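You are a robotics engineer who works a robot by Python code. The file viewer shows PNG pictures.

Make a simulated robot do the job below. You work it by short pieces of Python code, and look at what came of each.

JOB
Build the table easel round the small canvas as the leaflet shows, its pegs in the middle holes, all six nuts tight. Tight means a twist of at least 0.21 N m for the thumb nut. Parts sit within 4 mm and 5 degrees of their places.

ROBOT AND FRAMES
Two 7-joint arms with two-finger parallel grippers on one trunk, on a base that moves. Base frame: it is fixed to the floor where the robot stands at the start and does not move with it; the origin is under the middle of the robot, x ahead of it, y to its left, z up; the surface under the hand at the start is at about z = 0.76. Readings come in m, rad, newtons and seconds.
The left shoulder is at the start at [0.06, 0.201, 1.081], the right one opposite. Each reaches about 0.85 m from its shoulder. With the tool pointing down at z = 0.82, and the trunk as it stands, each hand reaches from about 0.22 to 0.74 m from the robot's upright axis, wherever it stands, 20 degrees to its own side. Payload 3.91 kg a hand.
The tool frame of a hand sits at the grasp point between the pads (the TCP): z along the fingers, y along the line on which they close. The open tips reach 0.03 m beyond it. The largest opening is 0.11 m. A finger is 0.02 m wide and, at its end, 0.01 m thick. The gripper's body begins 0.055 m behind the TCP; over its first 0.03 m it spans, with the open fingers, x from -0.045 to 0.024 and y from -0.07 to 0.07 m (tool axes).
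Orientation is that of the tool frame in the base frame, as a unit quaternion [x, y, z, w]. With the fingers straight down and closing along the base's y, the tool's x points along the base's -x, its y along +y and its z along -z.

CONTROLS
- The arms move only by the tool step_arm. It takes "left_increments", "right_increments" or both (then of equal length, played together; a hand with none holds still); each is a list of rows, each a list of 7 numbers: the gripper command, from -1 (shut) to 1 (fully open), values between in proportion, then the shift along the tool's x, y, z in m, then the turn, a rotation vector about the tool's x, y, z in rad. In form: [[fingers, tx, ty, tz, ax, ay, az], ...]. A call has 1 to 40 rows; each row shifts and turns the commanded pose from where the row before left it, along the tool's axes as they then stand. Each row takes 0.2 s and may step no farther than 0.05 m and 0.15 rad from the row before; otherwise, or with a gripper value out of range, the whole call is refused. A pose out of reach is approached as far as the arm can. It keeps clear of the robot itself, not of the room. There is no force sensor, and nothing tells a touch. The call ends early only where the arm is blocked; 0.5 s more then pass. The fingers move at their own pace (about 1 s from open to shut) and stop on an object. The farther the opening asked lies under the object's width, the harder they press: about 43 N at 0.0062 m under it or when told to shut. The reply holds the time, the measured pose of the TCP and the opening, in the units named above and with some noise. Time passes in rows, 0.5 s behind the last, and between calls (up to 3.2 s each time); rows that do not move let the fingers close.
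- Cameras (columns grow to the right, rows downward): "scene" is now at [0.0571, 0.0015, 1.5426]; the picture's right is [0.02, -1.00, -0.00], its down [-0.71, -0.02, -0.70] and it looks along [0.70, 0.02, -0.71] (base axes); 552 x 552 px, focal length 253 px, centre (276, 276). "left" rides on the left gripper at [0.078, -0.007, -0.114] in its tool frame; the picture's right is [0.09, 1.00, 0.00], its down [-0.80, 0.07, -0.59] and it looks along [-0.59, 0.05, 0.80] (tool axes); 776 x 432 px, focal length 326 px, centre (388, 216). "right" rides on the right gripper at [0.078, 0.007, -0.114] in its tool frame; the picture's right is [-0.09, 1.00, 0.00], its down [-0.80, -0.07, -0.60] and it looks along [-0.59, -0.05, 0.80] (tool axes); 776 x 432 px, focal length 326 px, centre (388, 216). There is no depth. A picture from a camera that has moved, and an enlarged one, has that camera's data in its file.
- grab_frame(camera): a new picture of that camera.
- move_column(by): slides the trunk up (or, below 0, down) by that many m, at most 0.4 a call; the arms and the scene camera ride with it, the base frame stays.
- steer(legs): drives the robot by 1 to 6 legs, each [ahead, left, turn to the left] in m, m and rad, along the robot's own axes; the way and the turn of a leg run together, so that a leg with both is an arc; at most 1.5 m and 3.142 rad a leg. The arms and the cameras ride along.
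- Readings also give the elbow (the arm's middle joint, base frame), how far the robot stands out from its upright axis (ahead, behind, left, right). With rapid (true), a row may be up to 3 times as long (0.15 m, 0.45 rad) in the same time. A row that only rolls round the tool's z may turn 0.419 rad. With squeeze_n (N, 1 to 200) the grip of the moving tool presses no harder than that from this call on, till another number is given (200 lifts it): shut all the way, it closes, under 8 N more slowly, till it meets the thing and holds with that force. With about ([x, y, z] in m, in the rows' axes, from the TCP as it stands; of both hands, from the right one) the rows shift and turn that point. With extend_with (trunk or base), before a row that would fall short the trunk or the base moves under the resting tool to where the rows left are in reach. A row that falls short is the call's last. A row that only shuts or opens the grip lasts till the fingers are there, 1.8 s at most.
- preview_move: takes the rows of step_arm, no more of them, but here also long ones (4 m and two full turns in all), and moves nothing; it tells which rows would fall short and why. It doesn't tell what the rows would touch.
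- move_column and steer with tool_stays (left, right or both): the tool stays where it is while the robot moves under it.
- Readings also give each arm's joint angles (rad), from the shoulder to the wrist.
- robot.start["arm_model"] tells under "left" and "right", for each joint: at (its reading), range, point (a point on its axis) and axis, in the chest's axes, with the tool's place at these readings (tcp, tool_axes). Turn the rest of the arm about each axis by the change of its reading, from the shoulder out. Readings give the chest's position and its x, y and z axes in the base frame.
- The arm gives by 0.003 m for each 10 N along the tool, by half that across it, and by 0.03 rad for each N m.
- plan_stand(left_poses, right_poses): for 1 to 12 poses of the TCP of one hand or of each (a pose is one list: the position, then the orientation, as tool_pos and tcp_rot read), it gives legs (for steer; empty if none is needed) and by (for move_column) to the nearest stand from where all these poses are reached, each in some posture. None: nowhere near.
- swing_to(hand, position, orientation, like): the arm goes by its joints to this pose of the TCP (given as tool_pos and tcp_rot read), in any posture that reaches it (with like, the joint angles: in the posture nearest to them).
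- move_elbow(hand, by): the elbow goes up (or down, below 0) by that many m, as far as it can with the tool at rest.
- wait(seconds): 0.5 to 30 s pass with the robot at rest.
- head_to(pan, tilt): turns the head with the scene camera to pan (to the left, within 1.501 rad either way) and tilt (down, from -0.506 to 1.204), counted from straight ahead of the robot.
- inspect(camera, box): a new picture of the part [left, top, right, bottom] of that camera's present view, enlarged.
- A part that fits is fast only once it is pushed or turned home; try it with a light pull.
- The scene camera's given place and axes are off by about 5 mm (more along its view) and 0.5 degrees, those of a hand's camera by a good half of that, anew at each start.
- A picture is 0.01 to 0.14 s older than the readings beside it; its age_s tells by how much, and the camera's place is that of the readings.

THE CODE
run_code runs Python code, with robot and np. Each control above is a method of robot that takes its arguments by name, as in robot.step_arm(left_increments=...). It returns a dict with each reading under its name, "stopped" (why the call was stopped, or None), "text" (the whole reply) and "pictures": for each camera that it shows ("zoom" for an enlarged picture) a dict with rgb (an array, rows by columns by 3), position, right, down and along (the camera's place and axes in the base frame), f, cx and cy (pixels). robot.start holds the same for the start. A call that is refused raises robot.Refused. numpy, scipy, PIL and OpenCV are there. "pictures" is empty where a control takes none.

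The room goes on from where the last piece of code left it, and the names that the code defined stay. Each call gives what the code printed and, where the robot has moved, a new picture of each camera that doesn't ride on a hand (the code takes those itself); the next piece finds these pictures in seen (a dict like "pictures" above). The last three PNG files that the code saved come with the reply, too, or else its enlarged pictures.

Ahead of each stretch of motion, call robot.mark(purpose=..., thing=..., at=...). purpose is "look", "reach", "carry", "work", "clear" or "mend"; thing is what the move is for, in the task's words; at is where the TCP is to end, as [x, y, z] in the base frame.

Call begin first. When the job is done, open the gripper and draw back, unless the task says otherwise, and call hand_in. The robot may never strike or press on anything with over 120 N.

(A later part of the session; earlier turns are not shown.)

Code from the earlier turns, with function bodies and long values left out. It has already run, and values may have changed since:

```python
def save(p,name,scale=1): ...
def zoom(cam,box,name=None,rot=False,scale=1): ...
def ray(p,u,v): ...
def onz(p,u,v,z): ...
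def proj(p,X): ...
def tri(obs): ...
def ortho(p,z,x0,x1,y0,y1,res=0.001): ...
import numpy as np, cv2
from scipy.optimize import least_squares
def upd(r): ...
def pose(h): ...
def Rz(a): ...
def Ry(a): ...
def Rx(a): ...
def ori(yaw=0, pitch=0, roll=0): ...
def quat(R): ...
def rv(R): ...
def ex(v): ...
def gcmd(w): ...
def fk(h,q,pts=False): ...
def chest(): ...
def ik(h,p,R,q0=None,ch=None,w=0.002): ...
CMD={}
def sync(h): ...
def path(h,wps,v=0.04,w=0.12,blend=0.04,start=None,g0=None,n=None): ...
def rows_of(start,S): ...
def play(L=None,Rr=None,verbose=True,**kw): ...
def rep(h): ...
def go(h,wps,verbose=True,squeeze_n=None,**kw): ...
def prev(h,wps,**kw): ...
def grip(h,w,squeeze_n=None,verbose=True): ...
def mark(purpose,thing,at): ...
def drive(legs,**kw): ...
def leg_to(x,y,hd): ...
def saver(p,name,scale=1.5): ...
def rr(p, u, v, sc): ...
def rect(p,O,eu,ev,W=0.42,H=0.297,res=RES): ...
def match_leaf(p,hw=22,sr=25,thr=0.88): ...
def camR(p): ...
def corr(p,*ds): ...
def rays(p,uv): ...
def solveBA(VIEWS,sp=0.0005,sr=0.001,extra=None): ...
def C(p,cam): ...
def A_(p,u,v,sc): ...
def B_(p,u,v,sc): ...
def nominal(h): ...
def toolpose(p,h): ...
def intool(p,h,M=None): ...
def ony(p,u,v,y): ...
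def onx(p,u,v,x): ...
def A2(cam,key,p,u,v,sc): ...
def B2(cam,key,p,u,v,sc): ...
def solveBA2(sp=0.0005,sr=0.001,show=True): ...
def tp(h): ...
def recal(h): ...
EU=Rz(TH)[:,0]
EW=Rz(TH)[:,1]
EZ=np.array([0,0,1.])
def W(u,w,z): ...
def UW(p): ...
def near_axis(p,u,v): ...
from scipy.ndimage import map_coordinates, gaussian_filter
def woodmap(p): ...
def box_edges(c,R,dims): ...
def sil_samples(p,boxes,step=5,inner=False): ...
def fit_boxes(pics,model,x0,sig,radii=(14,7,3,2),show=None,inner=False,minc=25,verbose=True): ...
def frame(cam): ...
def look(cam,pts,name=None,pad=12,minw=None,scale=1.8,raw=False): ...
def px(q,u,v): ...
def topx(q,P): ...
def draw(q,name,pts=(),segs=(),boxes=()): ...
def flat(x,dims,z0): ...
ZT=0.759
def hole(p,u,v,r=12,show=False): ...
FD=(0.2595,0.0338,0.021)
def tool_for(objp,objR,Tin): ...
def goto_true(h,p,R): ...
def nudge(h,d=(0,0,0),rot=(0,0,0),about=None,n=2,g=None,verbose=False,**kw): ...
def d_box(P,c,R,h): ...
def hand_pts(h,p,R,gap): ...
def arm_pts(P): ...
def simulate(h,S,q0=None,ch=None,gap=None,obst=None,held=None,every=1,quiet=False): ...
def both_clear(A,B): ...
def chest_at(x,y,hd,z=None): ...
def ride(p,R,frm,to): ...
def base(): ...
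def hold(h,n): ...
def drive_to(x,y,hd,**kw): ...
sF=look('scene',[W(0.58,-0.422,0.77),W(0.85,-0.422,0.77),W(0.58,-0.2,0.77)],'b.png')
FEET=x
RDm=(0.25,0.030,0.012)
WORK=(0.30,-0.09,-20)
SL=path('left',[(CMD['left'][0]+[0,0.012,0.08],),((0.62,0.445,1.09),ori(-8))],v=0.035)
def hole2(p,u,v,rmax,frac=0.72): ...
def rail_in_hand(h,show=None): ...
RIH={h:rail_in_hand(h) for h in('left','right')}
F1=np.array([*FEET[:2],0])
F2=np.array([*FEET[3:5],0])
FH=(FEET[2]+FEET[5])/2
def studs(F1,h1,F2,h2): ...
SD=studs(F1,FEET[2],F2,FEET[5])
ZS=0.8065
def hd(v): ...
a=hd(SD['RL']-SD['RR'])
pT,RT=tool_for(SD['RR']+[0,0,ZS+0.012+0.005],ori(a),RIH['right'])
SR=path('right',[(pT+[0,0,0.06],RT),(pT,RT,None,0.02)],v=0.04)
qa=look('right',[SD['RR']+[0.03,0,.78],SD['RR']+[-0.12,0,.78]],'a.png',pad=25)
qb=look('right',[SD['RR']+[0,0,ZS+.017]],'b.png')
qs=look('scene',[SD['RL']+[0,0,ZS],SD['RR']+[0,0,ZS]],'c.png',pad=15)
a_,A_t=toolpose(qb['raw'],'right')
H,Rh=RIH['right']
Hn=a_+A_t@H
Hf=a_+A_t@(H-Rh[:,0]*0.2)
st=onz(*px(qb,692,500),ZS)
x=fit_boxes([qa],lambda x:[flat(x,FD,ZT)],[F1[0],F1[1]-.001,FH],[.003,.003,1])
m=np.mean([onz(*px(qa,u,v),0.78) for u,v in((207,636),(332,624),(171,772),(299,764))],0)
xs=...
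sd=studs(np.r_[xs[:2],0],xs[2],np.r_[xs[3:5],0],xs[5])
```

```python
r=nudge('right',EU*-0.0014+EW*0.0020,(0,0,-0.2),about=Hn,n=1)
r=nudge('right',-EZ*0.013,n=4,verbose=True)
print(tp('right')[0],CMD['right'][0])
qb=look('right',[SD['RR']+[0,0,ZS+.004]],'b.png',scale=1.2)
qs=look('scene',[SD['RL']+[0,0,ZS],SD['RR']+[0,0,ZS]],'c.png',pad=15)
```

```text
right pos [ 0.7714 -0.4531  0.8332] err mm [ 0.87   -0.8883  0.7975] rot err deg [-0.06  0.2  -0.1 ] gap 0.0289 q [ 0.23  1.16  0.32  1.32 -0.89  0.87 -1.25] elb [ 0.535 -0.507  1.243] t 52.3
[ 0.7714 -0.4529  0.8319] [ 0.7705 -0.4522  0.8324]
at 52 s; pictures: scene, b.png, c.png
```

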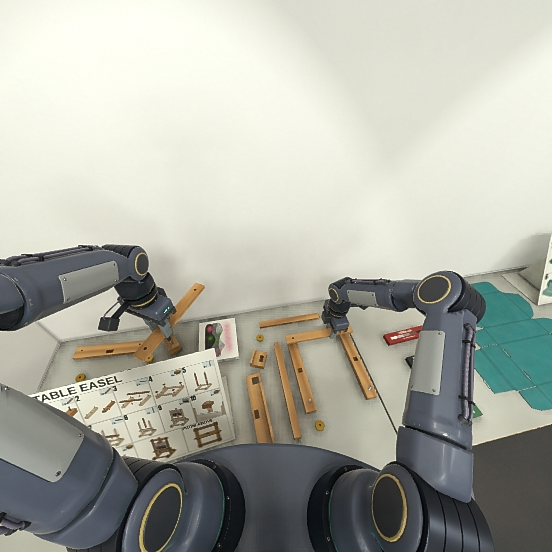

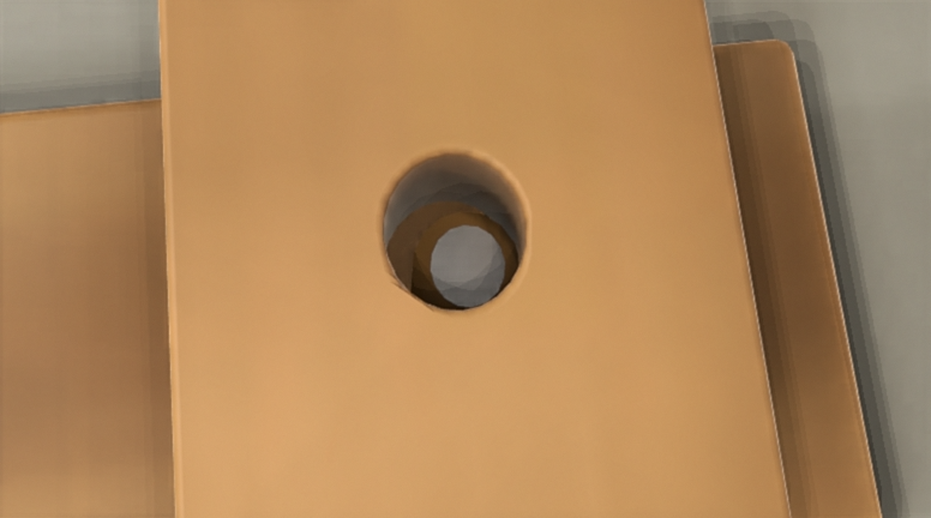

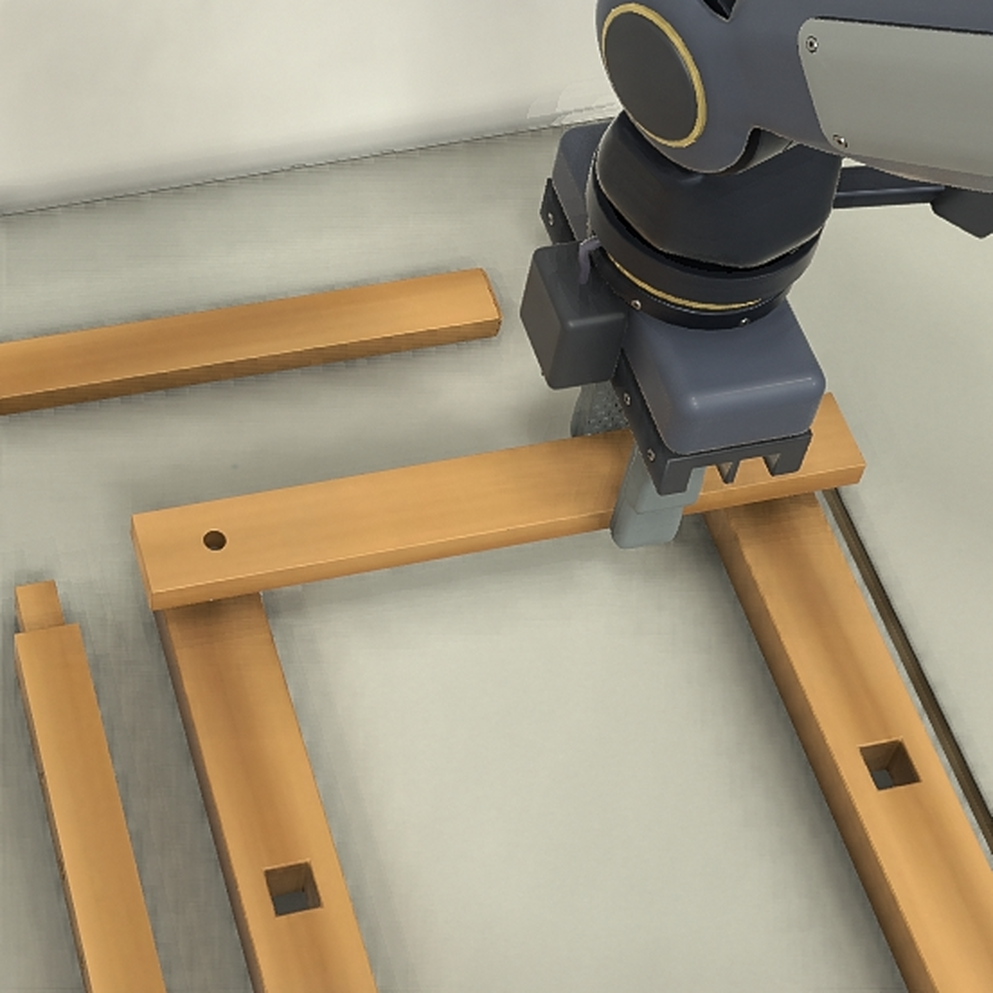

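```python
mark('carry','rear cross rail',CMD['right'][0]-EZ*0.018)
r=nudge('right',-EZ*0.0185+EU*0.0004,n=4,verbose=True)
print(tp('right')[0],CMD['right'][0])
qb=look('right',[SD['RR']+[0,0,ZS-.008]],'b.png',scale=1.2,pad=40)
qs=look('scene',[SD['RL']+[0,0,ZS],SD['RR']+[0,0,ZS]],'c.png',pad=15)
```

```text
right pos [ 0.7719 -0.4528  0.8154] err mm [ 0.9725 -0.5437  1.4975] rot err deg [-0.06  0.2   0.07] gap 0.0289 q [ 0.24  1.2   0.3   1.3  -0.9   0.84 -1.25] elb [ 0.541 -0.502  1.229] t 53.5
[ 0.7719 -0.4521  0.8138] [ 0.7709 -0.4523  0.8139]
at 53 s; pictures: scene, b.png, c.png
```

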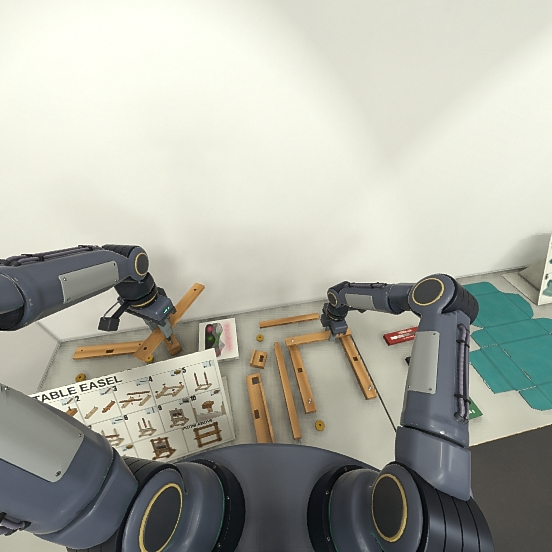

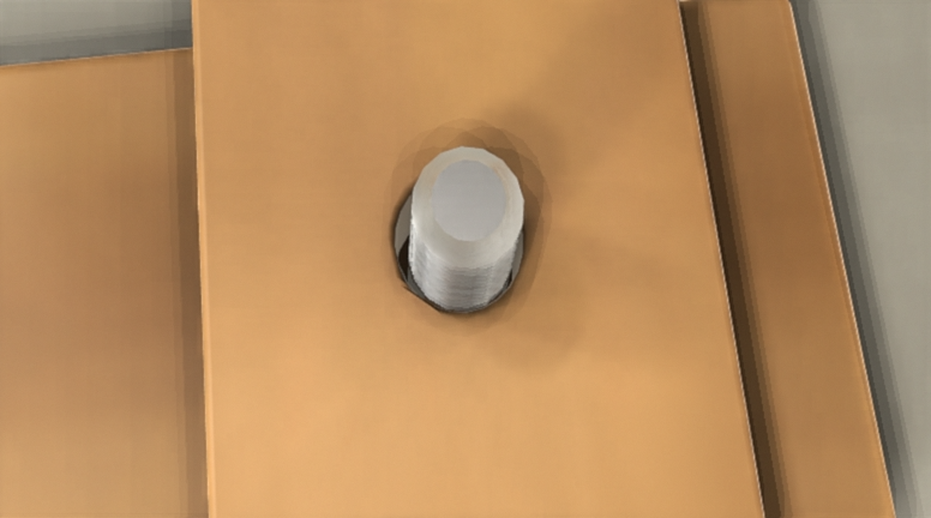

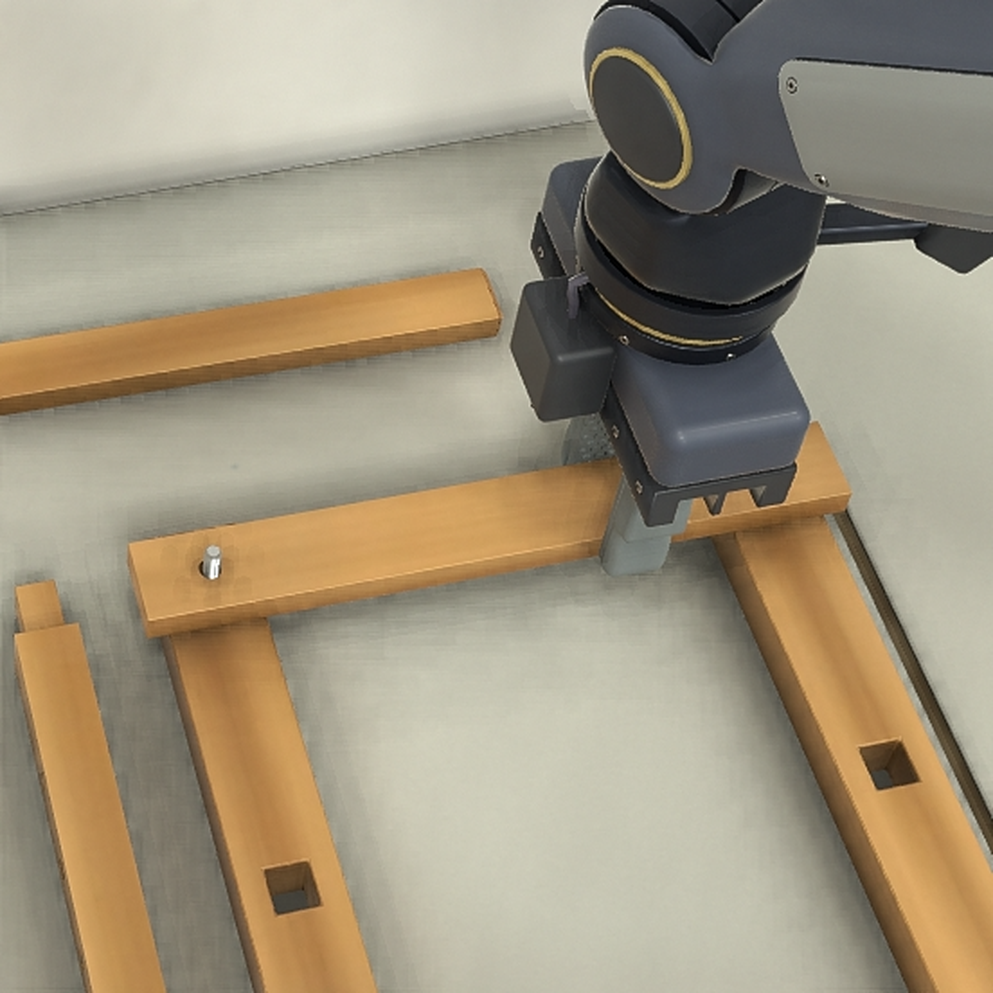

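```python
mark('clear','rear cross rail',CMD['right'][0]+EZ*0.08)
r=grip('right',0.046,verbose=False)
r=go('right',[(CMD['right'][0]+EZ*0.04,),((0.78,-0.55,0.90),ori(50))],v=0.04,verbose=False)
WORK=(0.31,-0.10,-10)
mark('carry','front cross rail',[0.572,-0.342,0.845])
r=drive_to(*WORK);print(CMD['left'][0],CMD['right'][0])
qs=look('scene',[SD['RL']+[0,0,ZS],SD['FR']+[0,0,ZS],SD['FL']+[0,0,ZS],SD['RR']+[0,0,ZS]],'c.png',pad=12)
xs=fit_boxes([qs],lambda x:[flat(x[:3],FD,ZT),flat(x[3:6],FD,ZT)],FEET,[.003,.003,1]*2,inner=True);print(xs)
a=hd(SD['FR']-SD['FL']);print(a)
RIH['left']=rail_in_hand('left')
pT,RT=tool_for(SD['FL']+[0,0,ZS+0.012+0.005],ori(a),RIH['left'])
RAILP=[(x,0,0.028,0.016) for x in np.linspace(-0.16,0.07,10)]
SL=path('left',[((0.68,-0.20,1.09),ori(-75)),(pT+[0,0,0.06],RT),(pT,RT,None,0.02)],v=0.04)
N4=np.array([0.8905,-0.504,0.773])
SR=path('right',[(N4+[0,0,0.085],ori(-20),gcmd(0.05))],v=0.03)
simulate('left',SL,held=RAILP);A=simulate.pts;simulate('right',SR);print(both_clear(A,simulate.pts))
```

```text
base [0.3067, -0.099, -0.175] None [0.668, 0.287, 0.369, 0.409]
[0.7476 0.1231 1.0897] [ 0.8587 -0.4775  0.901 ]
fit n [415] med px [0.31]
[ 0.6607 -0.4983 -5.9923  0.6821 -0.2988 -6.16  ]
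-96.00927203707387
left [-0.0003  0.0276 -0.      0.0041  0.0025] hole [55.4706 -0.0663 21.1517] [8.2329 9.0294]
left n 20 ik err 0.0 q end [-0.88  1.33  0.1   1.53 -0.53  0.63 -0.09] min margin [1.37 0.73 2.31 0.69 2.33 0.94 2.7 ] elb [ 0.574 -0.158  1.302] | near: {'hand-leaflet': (38, 4), 'held-leaflet': (24, 3), 'held-table': (42, 19)}
right n 14 ik err 0.0 q end [ 0.21  1.24  0.04  0.83 -0.44  1.04  0.2 ] min margin [1.97 0.82 2.3  0.8  2.17 0.97 2.04] elb [ 0.625 -0.463  1.221] | near: {'arm-wallB': (8, 13), 'hand-wallB': (14, 13)}
(2, 15)
at 57 s; pictures: scene, c.png
```

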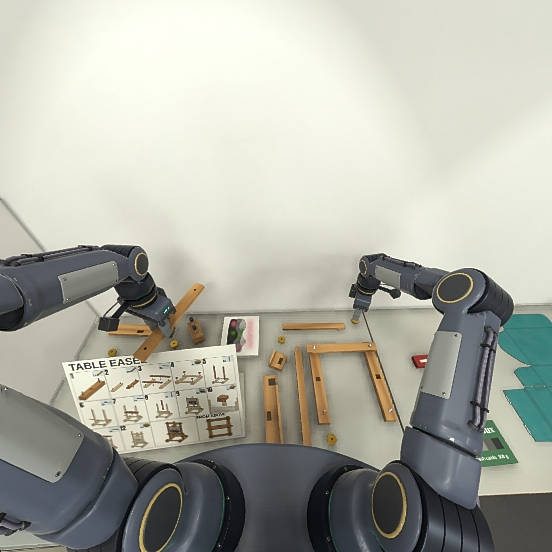

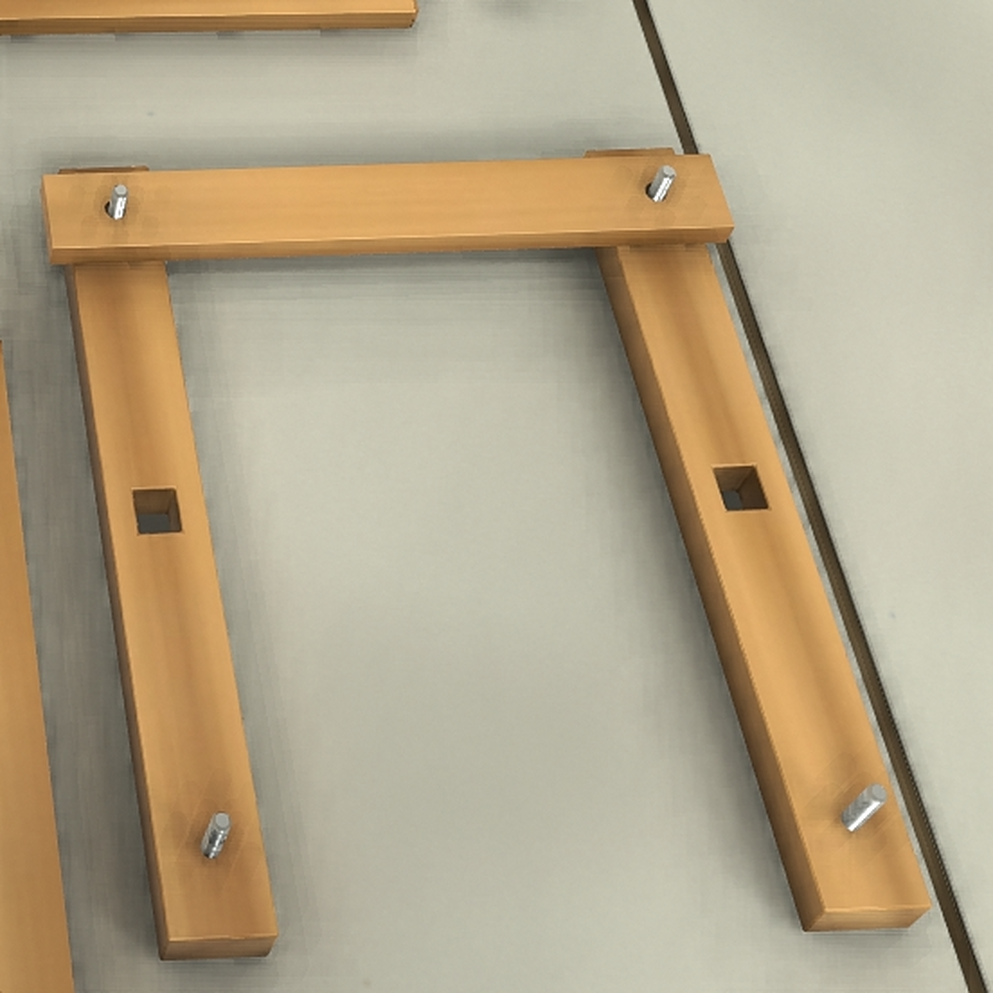

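```python
SL=path('left',[((0.66,-0.17,1.08),ori(-70)),((0.60,-0.235,0.93),ori(-92)),(pT+[0,0,0.025],RT),(pT,RT,None,0.015)],v=0.04)
SR=hold('right',6)+path('right',[(N4+[-0.003,0,0.085],ori(-8),gcmd(0.05))],v=0.03)
simulate('left',SL,held=RAILP);A=simulate.pts;simulate('right',SR);bc=both_clear(A,simulate.pts);print(bc)
if bc[0]>25:
    r=play(SL,SR)
    qa=look('left',[SD['FL']+[-0.03,0,.78],SD['FL']+[0.12,0,.78]],'a.png',pad=25)
    qb=look('left',[SD['FL']+[0,0,ZS+.017]],'b.png')
    qs=look('scene',[SD['FL']+[0,0,ZS],SD['FR']+[0,0,ZS]],'c.png',pad=15)
```

```text
left n 19 ik err 0.0 q end [-0.87  1.34  0.11  1.53 -0.55  0.63 -0.08] min margin [1.38 0.72 2.31 0.65 2.31 0.98 2.7 ] elb [ 0.577 -0.156  1.301] | near: {'hand-leaflet': (33, 4), 'held-leaflet': (19, 4), 'held-table': (42, 18)}
right n 18 ik err 0.0 q end [ 0.23  1.23  0.07  0.86 -0.48  1.04  0.01] min margin [1.97 0.83 2.29 0.82 2.17 0.97 2.01] elb [ 0.621 -0.468  1.222] | near: {'arm-wallB': (11, 17), 'hand-wallB': (17, 17)}
(33, 16)
left pos [ 0.5717 -0.342   0.8443] err mm [-0.4418  0.5321 -0.5786] rot err deg [-0.09 -0.01  0.19] gap 0.0287 q [-0.87  1.33  0.12  1.55 -0.58  0.63 -0.06] elb [ 0.577 -0.157  1.302] t 62.1
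right pos [ 0.8876 -0.5042  0.8588] err mm [ 0.1 -0.2  0.8] rot err deg [ 0.12  0.11 -0.15] gap 0.0499 q [ 0.22  1.22  0.06  0.87 -0.46  1.03  0.  ] elb [ 0.623 -0.466  1.229] t 62.1
at 62 s; pictures: scene, a.png, b.png, c.png
```

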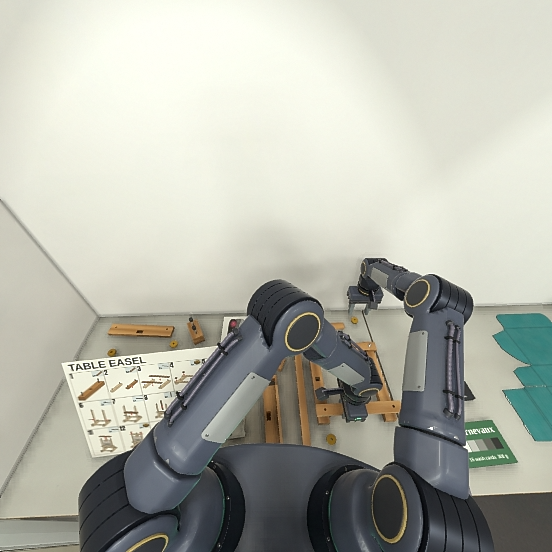

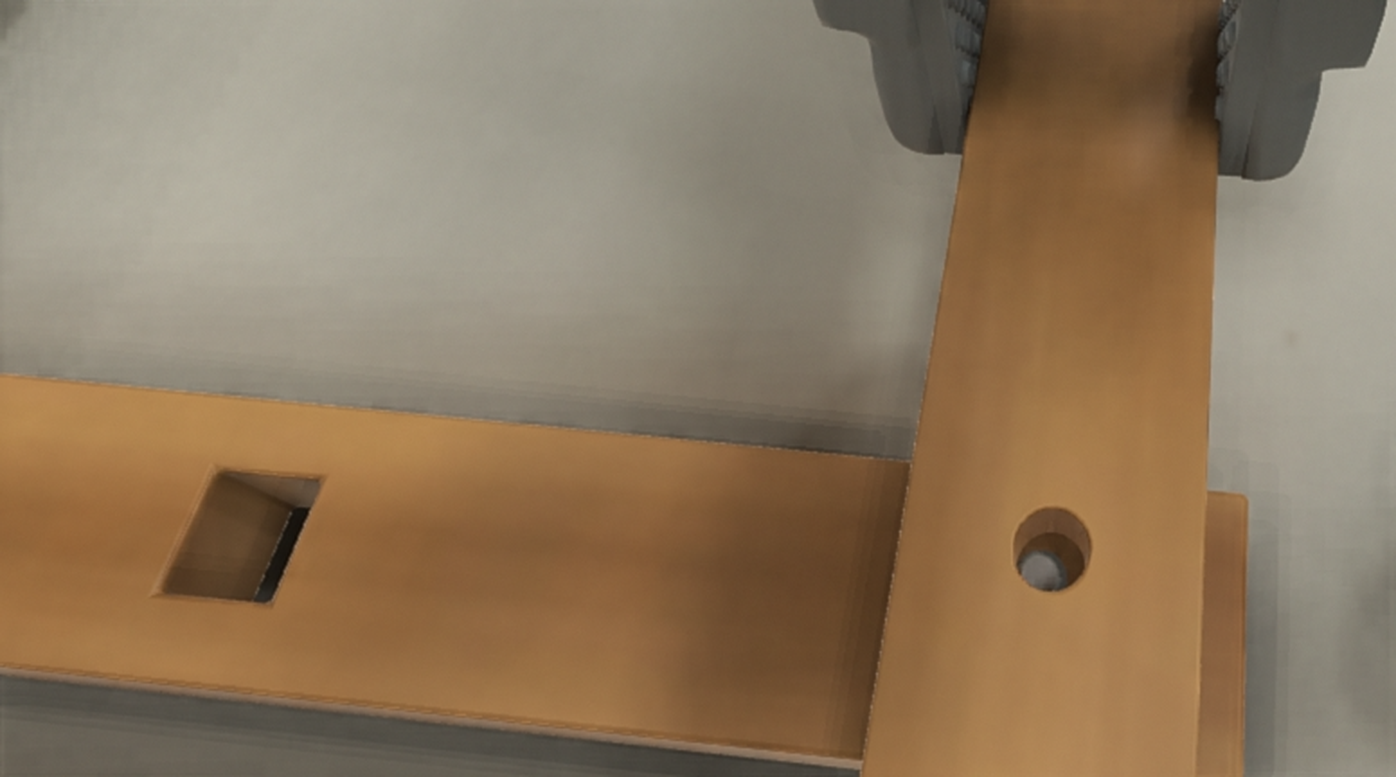

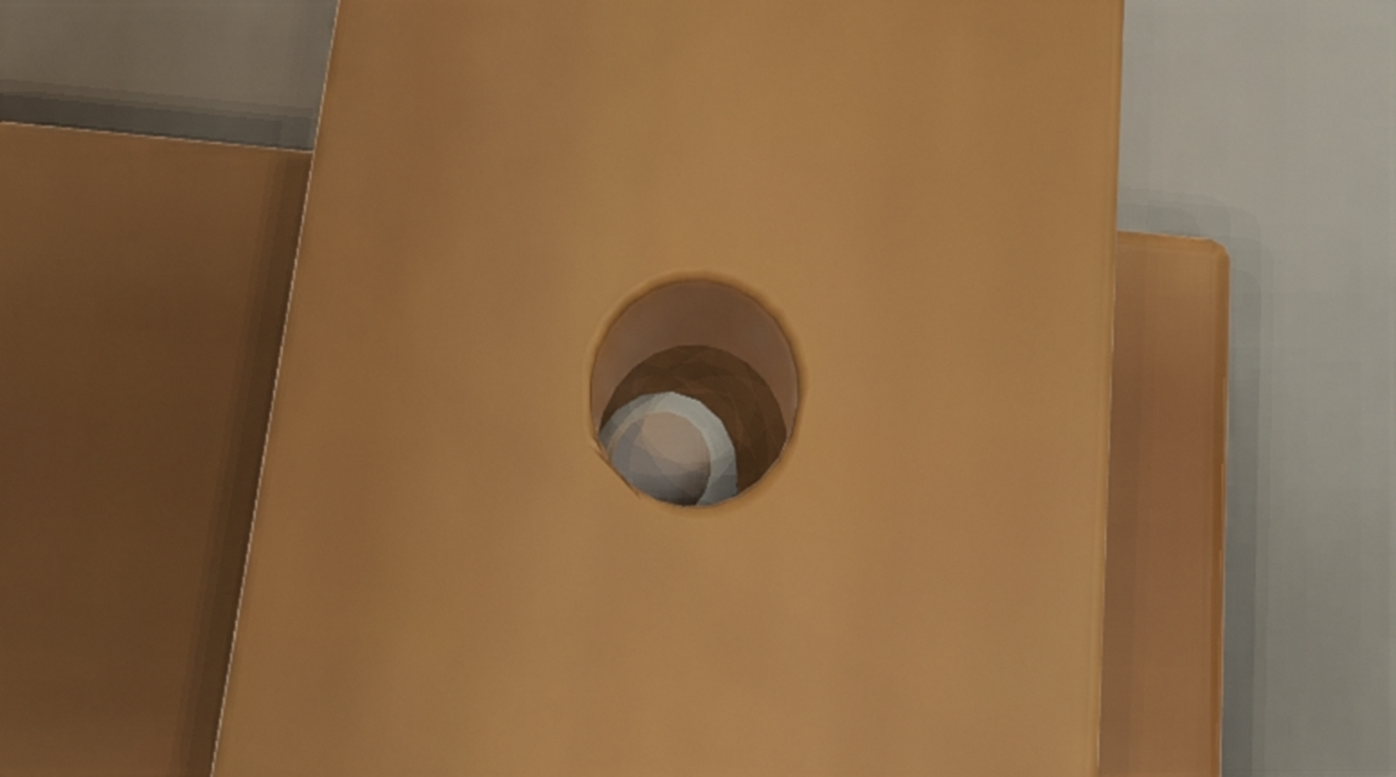

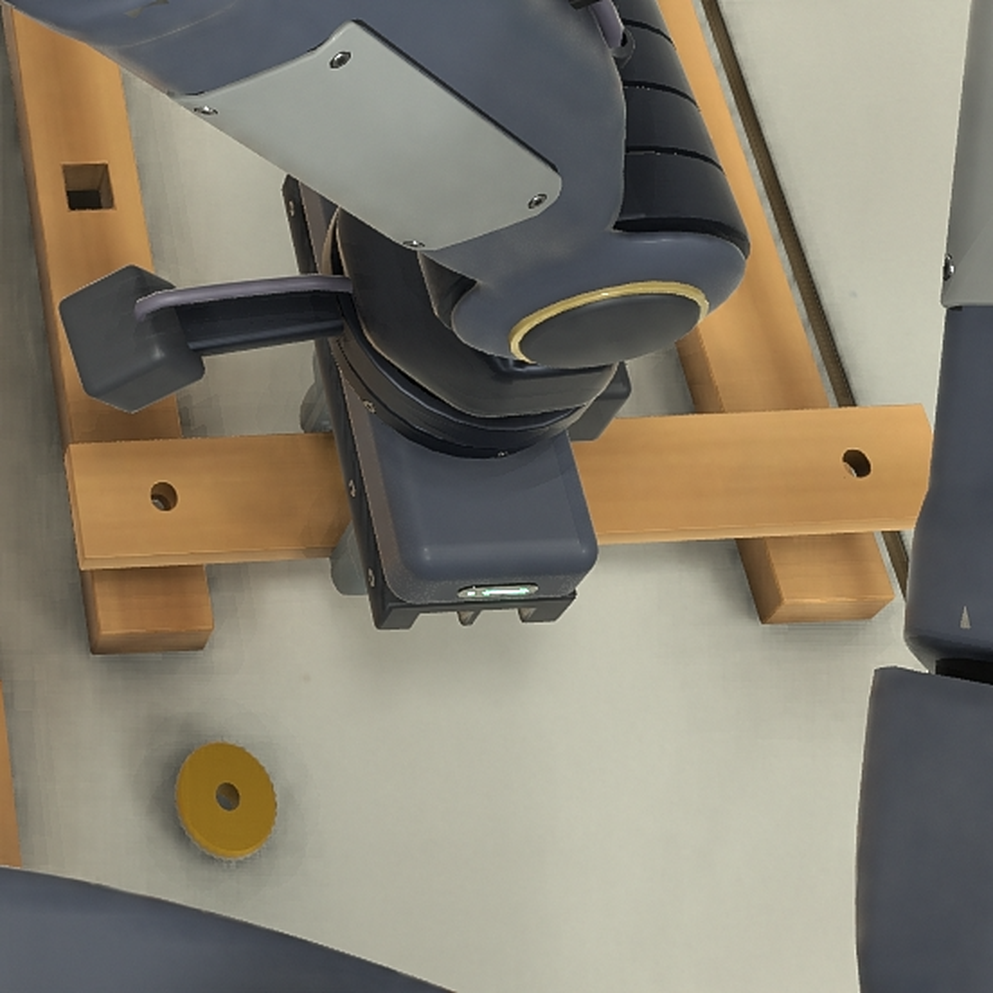

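```python
a_,A_t=toolpose(qb['raw'],'left');H,Rh=RIH['left'];Hn=a_+A_t@H;Hf=a_+A_t@(H-Rh[:,0]*0.2)
print('near hole',Hn,onz(*px(qb,696,393),Hn[2]),'far hole',Hf)
st=onz(*px(qb,664,461),ZS);print('stud',st,'d uw',UW(st-onz(*px(qb,696,393),Hn[2]))*1000)
x=fit_boxes([qa],lambda x:[flat(x,FD,ZT)],[F2[0],F2[1],FH],[.003,.003,1]);print('foot',x,'rail hd',hd(Hf-Hn),'rel',hd(Hf-Hn)-x[2]+90,'wanted',a-FEET[5]+90)
hn=onz(*px(qs,164,496),Hn[2]);hf=onz(*px(qs,857,463),Hn[2]);print('scene holes',hn,hf,np.linalg.norm(hn-hf),hd(hf-hn))
sd=studs(np.r_[xs[:2],0],xs[2],np.r_[xs[3:5],0],xs[5]);print(sd,UW(sd['FL']-hn)*1000,UW(sd['FR']-hf)*1000,hd(sd['FR']-sd['FL']))
qn=look('right',[N4],'a.png',pad=30)
```

```text
near hole [ 0.5778 -0.2871  0.8239] [ 0.5778 -0.2872  0.8239] far hole [ 0.5569 -0.486   0.8241]
stud [ 0.5795 -0.2879  0.8065] d uw [  1.8025  -0.5085 -17.3568]
fit n [165] med px [0.26]
foot [ 0.6836 -0.2987 -6.2106] rail hd -95.99489239272549 rel 0.2156782076279029 wanted 0.1477261793514657
scene holes [ 0.5766 -0.287   0.8239] [ 0.556  -0.4861  0.8239] 0.2002553356726361 -95.89986821593936
{'RR': array([ 0.7652, -0.5092,  0.    ]), 'FR': array([ 0.5563, -0.4873,  0.    ]), 'RL': array([ 0.7865, -0.31  ,  0.    ]), 'FL': array([ 0.5777, -0.2875,  0.    ])} [   1.1163   -0.4102 -823.8568] [   0.4129   -1.1074 -823.8568] -96.1021561667198
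at 62 s; pictures: a.png
```

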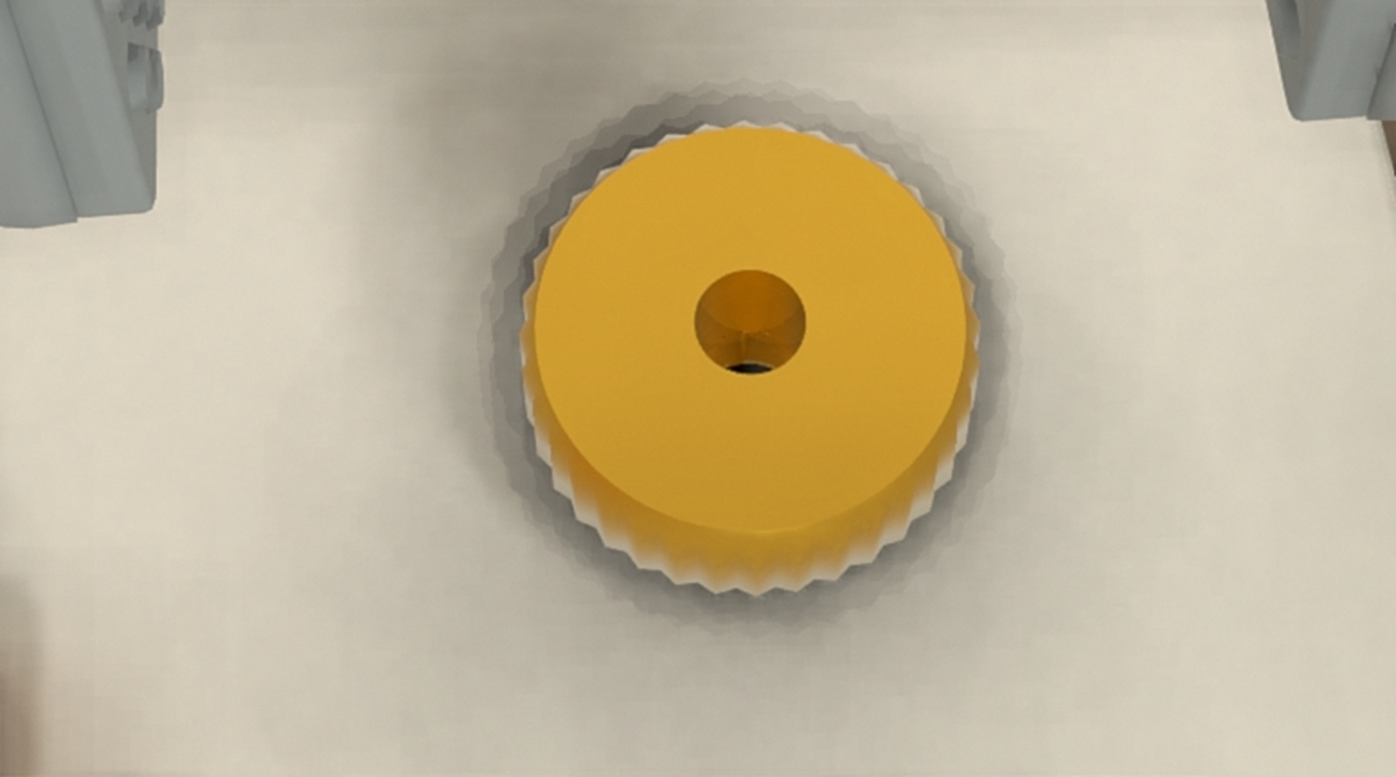

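```python
n4=onz(*px(qn,750,322),0.773);print(n4,'dia',np.linalg.norm(onz(*px(qn,536,322),.773)-onz(*px(qn,966,322),.773)),np.linalg.norm(onz(*px(qn,521,345),.769)-onz(*px(qn,980,345),.769)),'hole',np.linalg.norm(onz(*px(qn,694,322),.773)-onz(*px(qn,806,322),.773)))
qn_h=qn
pr,Rr_=goto_true('right',np.r_[n4[:2],0.7928],ori(-8))
p,R=CMD['left'];Q=Rz(-0.12);p1=Hn+Q@(p-Hn)+EU*0.0016-EW*0.00065
SL=path('left',[(p1,Q@R)],blend=0,n=1)+path('left',[(p1-EZ*0.014,Q@R)],blend=0,n=4,start=(p1,Q@R))
SR=path('right',[(pr,Rr_,gcmd(0.04))],v=0.02)
mark('carry','front cross rail',p1-EZ*0.032)
r=play(SL,SR)
qb=look('left',[SD['FL']+[0,0,ZS+.004]],'b.png',scale=1.2)
qs=look('scene',[SD['FL']+[0,0,ZS],SD['FR']+[0,0,ZS]],'c.png',pad=15)
qn=look('right',[n4],'a.png',pad=45)
```

```text
[ 0.8939 -0.5079  0.773 ] dia 0.025954066739360397 0.028147238651092095 hole 0.006760119385505713
left pos [ 0.5725 -0.343   0.8302] err mm [-1.0433  0.3445 -0.6786] rot err deg [-0.01 -0.09  0.15] gap 0.0287 q [-0.86  1.36  0.11  1.53 -0.58  0.61 -0.06] elb [ 0.578 -0.162  1.293] t 64.1
right pos [ 0.8956 -0.5082  0.7925] err mm [ 1.7307 -0.4958 -0.4926] rot err deg [0.12 0.08 0.22] gap 0.0398 q [ 0.25  1.4   0.04  0.71 -0.46  1.   -0.04] elb [ 0.633 -0.46   1.171] t 64.1
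at 64 s; pictures: scene, b.png, c.png, a.png
```

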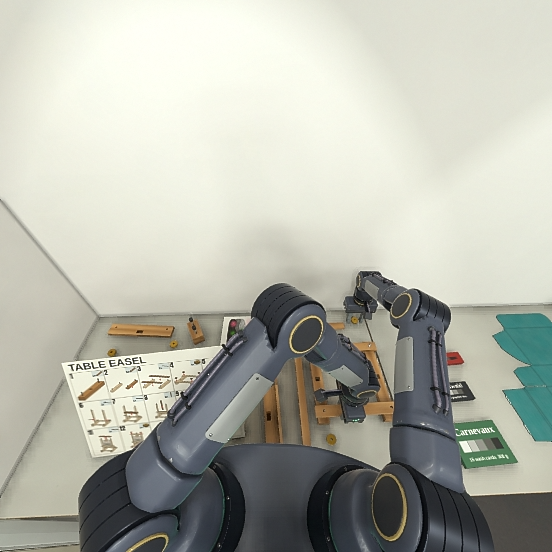

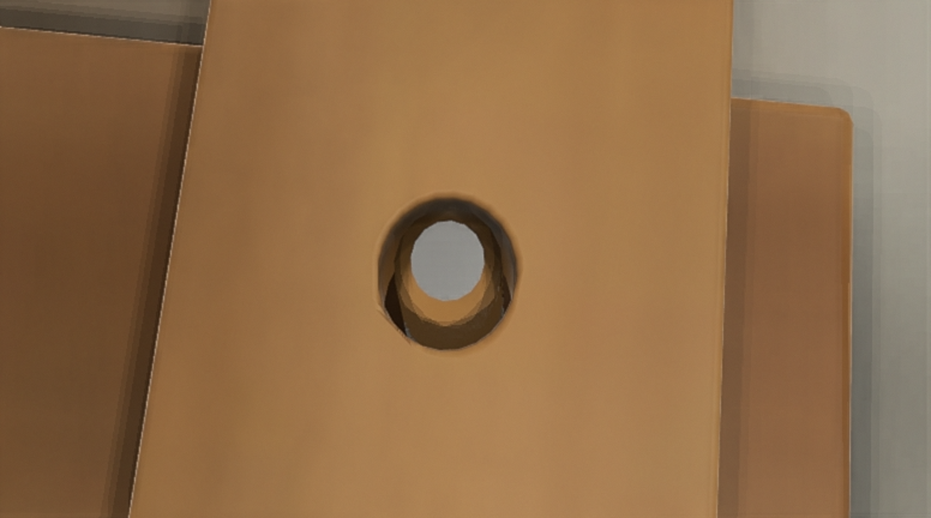

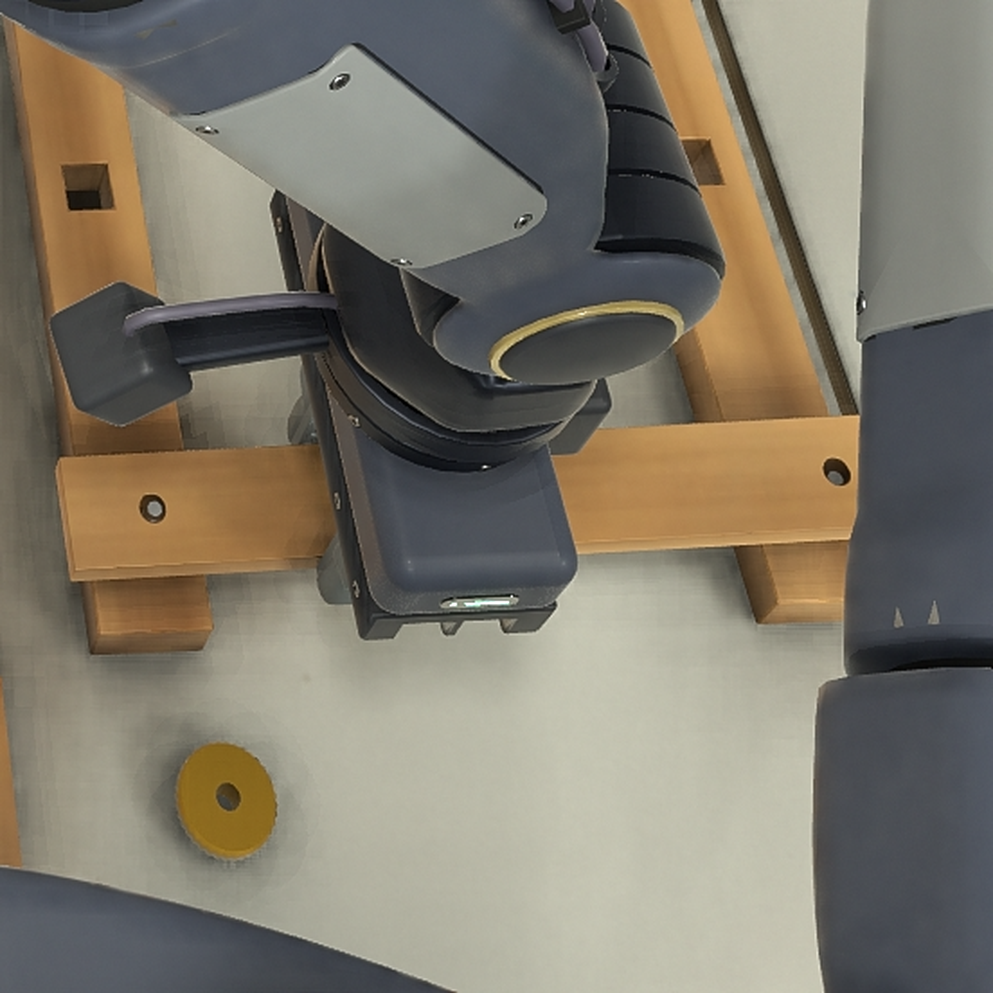

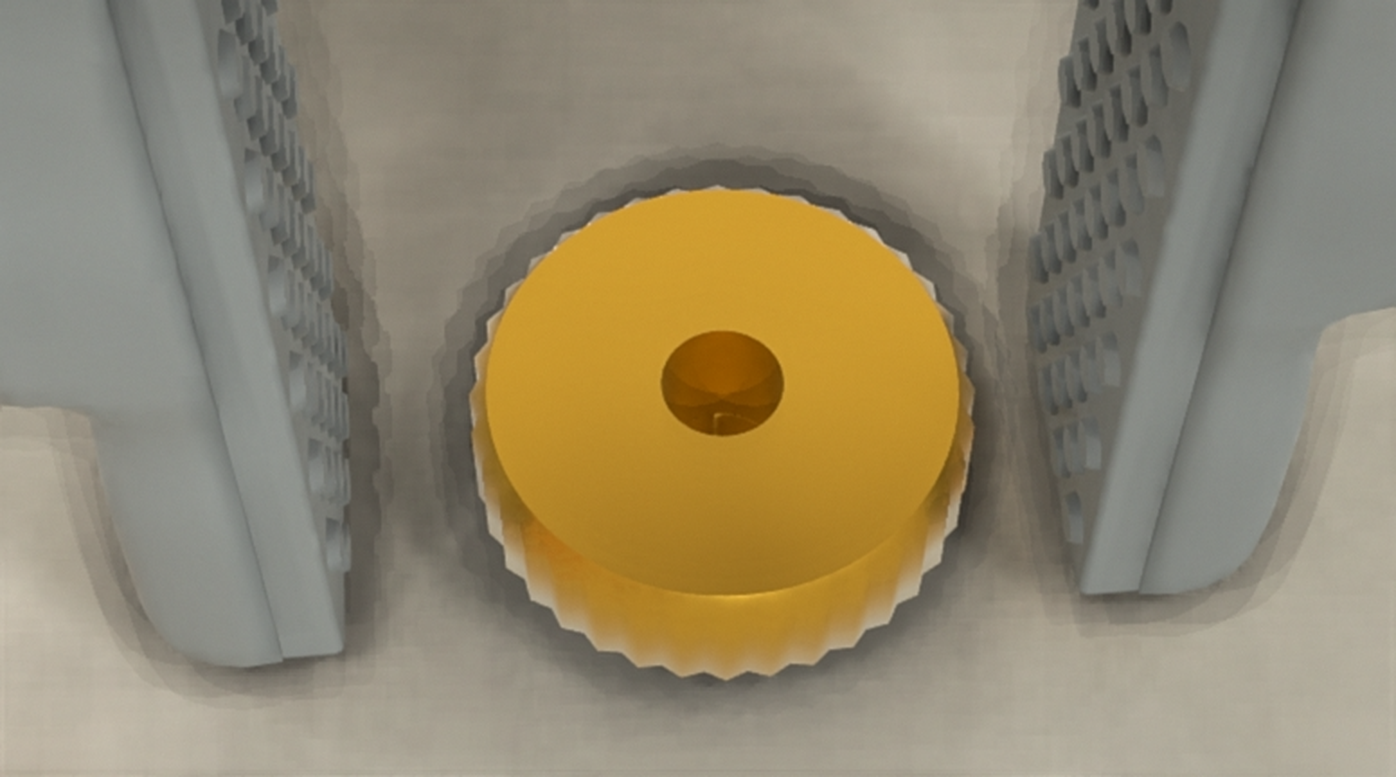

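```python
def tl(q):
    t=intool(q['raw'],q['cam']);t['cam']=q['cam'];t['sc']=q['sc'];t['raw']=q['raw'];return t
def nut_fit(q,c0,R=np.eye(3)):
    """centre of a nut's top face in the frame of picture q, from its hole and its rim; R[:,2] is the nut's axis"""
    a=np.asarray(q['rgb']).astype(np.float32);g=gaussian_filter(a[...,1],0.8);c=np.array(c0,float)
    for it,(w1,w2) in enumerate(((0.003,0.003),(0.001,0.001),(0.0006,0.0006))):
        ob=[]
        for r0,w in ((0.00338,min(w1,0.0025)),(0.013,w2)):
            if it==0 and r0>0.01: continue
            for an in np.linspace(0,2*np.pi,60,endpoint=False):
                d=R@[np.cos(an),np.sin(an),0];s=np.linspace(r0-w,r0+w,61);uv=proj(q,c+np.outer(s,d))
                pr=map_coordinates(g,[uv[:,1]-.5,uv[:,0]-.5],order=1,mode='nearest');gr=np.gradient(pr)*(1 if r0<0.01 else -1)
                j=np.argmax(gr)
                if 3<j<57 and abs(pr[min(j+6,60)]-pr[max(j-6,0)])>(8 if it else 12): ob.append((r0,*uv[j]))
        ob=np.array(ob);D=rays(q,ob[:,1:]);o=np.array(q['position'])
        def f(x):
            P=o+D*(((x-o)@R[:,2])/(D@R[:,2]))[:,None];return np.r_[(np.linalg.norm(P-x,axis=1)-ob[:,0])*1e4,(x-c0)@R[:,2]*(2e4 if it==0 else 3e2)]
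        s=least_squares(f,c,loss='cauchy',f_scale=1.0,x_scale=1e-3);c=s.x
    nut_fit.res=np.median(np.abs(s.fun))/10;nut_fit.n=len(ob)
    return c
t=tl(qn)
for z in (0.019,0.020,0.021): print(z,onz(*px(t,722,383),z)*1000,np.linalg.norm(onz(*px(t,487,383),z)-onz(*px(t,958,383),z)))
print(nut_fit(t,[0,0,0.020])*1000,nut_fit.res,nut_fit.n)
print(nut_fit(qn_h,n4),nut_fit.res,nut_fit.n,nut_fit(qn,n4),toolpose(qn['raw'],'right')[0])
print(tri([px(qn,722,383),px(qn_h,750,322)]))
```

```text
0.019 [ 0.7405 -1.1384 19.    ] 0.025774737382346237
0.02 [ 0.1402 -1.1991 20.    ] 0.025969907442714
0.021 [-0.46   -1.2598 21.    ] 0.026165077503081766
[ 0.511  -1.2143 19.3681] 0.03351153253114414 108
[ 0.8937 -0.5079  0.7734] 0.02518225571000255 113 [ 0.8941 -0.5095  0.7726] [ 0.8948 -0.5083  0.7921]
(array([ 0.8929, -0.5084,  0.7749]), [0.0007, 0.0007])
at 64 s; pictures: none, as the robot has not moved
```

```python
p,R=CMD['right'];pr=p+R@[0.0005,-0.0012,0]
SR=path('right',[(pr,R,gcmd(0.034))],blend=0,n=2);SR+=[(pr,R,gcmd(0.034))]*2
SL=path('left',[(CMD['left'][0]-EZ*0.0185,)],blend=0,n=4)
r=play(SL,SR,verbose=False)
mark('reach','thumb nut',pr)
r=grip('right',0.0)
qb=look('left',[SD['FL']+[0,0,ZS-.008]],'b.png',scale=1.2,pad=40)
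def nut_in_hand(h,name=None,c0=(0,0,0.020)):
    z=zoom(h,[323,150,453,222],name,rot=True,scale=1.5);t=intool(z,h);c=nut_fit(t,c0);return c
print(nut_in_hand('right')*1000,nut_fit.res)
mark('carry','thumb nut',SD['RR']+[0,0,0.875])
SR=path('right',[(pr+[-0.003,0,0.05],),((0.80,-0.51,0.885),ori(60)),(SD['RR']+[0,0,0.875],ori(172))],v=0.035,w=0.145)
simulate('right',SR);A=simulate.pts;simulate('left',hold('left',1),quiet=True);print(both_clear(A,simulate.pts))
print(robot.preview_move(right_increments=[[-1,0,0,0.0001,0,0,0.4]])['text'])
```

```text
right pos [ 0.8933 -0.5092  0.7929] err mm [ 0.0888 -0.3746 -0.0952] rot err deg [0.13 0.2  0.22] gap 0.0251 q [ 0.25  1.39  0.05  0.71 -0.46  1.   -0.04] elb [ 0.634 -0.463  1.168] t 66.0
[-0.2301  0.0542 18.692 ] 0.022049215286015257
right n 26 ik err 0.0 q end [ 0.63  0.98  0.56  1.48 -1.05  0.95 -2.77] min margin [1.62 0.68 2.01 0.69 1.81 0.99 0.23] elb [ 0.518 -0.568  1.261] | near: {'arm-wallB': (5, 0), 'hand-wallB': (11, 0), 'hand-table': (13, 0)}
(33, 0)
every row is in reach
at 66 s; pictures: scene, b.png
```

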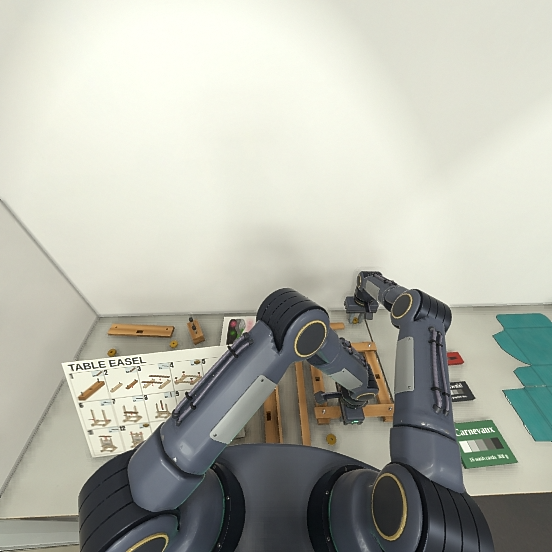

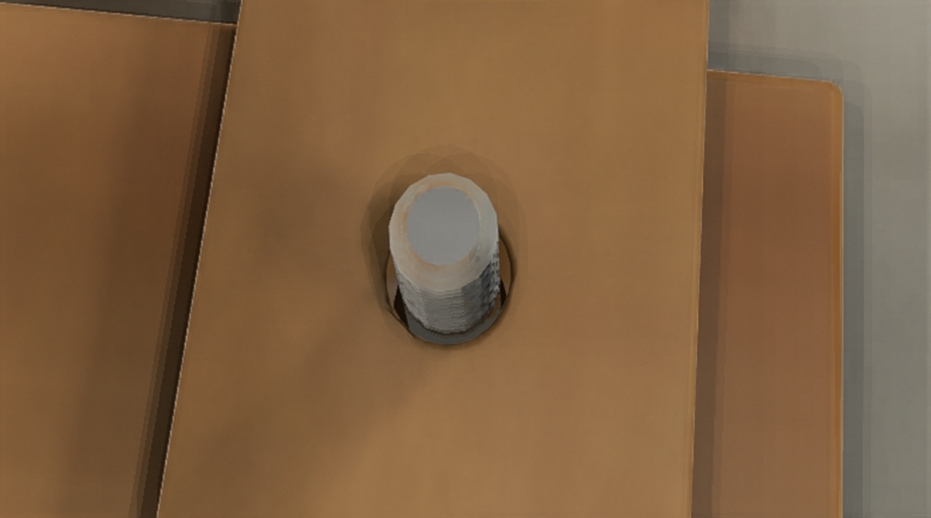

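```python
r=play(None,SR)
qb=look('right',[SD['RR']+[0,0,ZS],SD['RR']+[0,0,ZS+.05]],'b.png',pad=35)
saver(frame('left'),'a.png',1.5)
print(nut_in_hand('right')*1000,tp('right')[0])
```

```text
right pos [ 0.7658 -0.509   0.8759] err mm [0.298  0.6789 0.9   ] rot err deg [ 0.11 -0.12 -0.02] gap 0.0251 q [ 0.63  0.97  0.56  1.49 -1.05  0.95 -2.77] elb [ 0.515 -0.567  1.264] t 71.6
[-0.5694  0.0059 23.5681] [ 0.7659 -0.5099  0.8747]
at 72 s; pictures: scene, b.png, a.png
```

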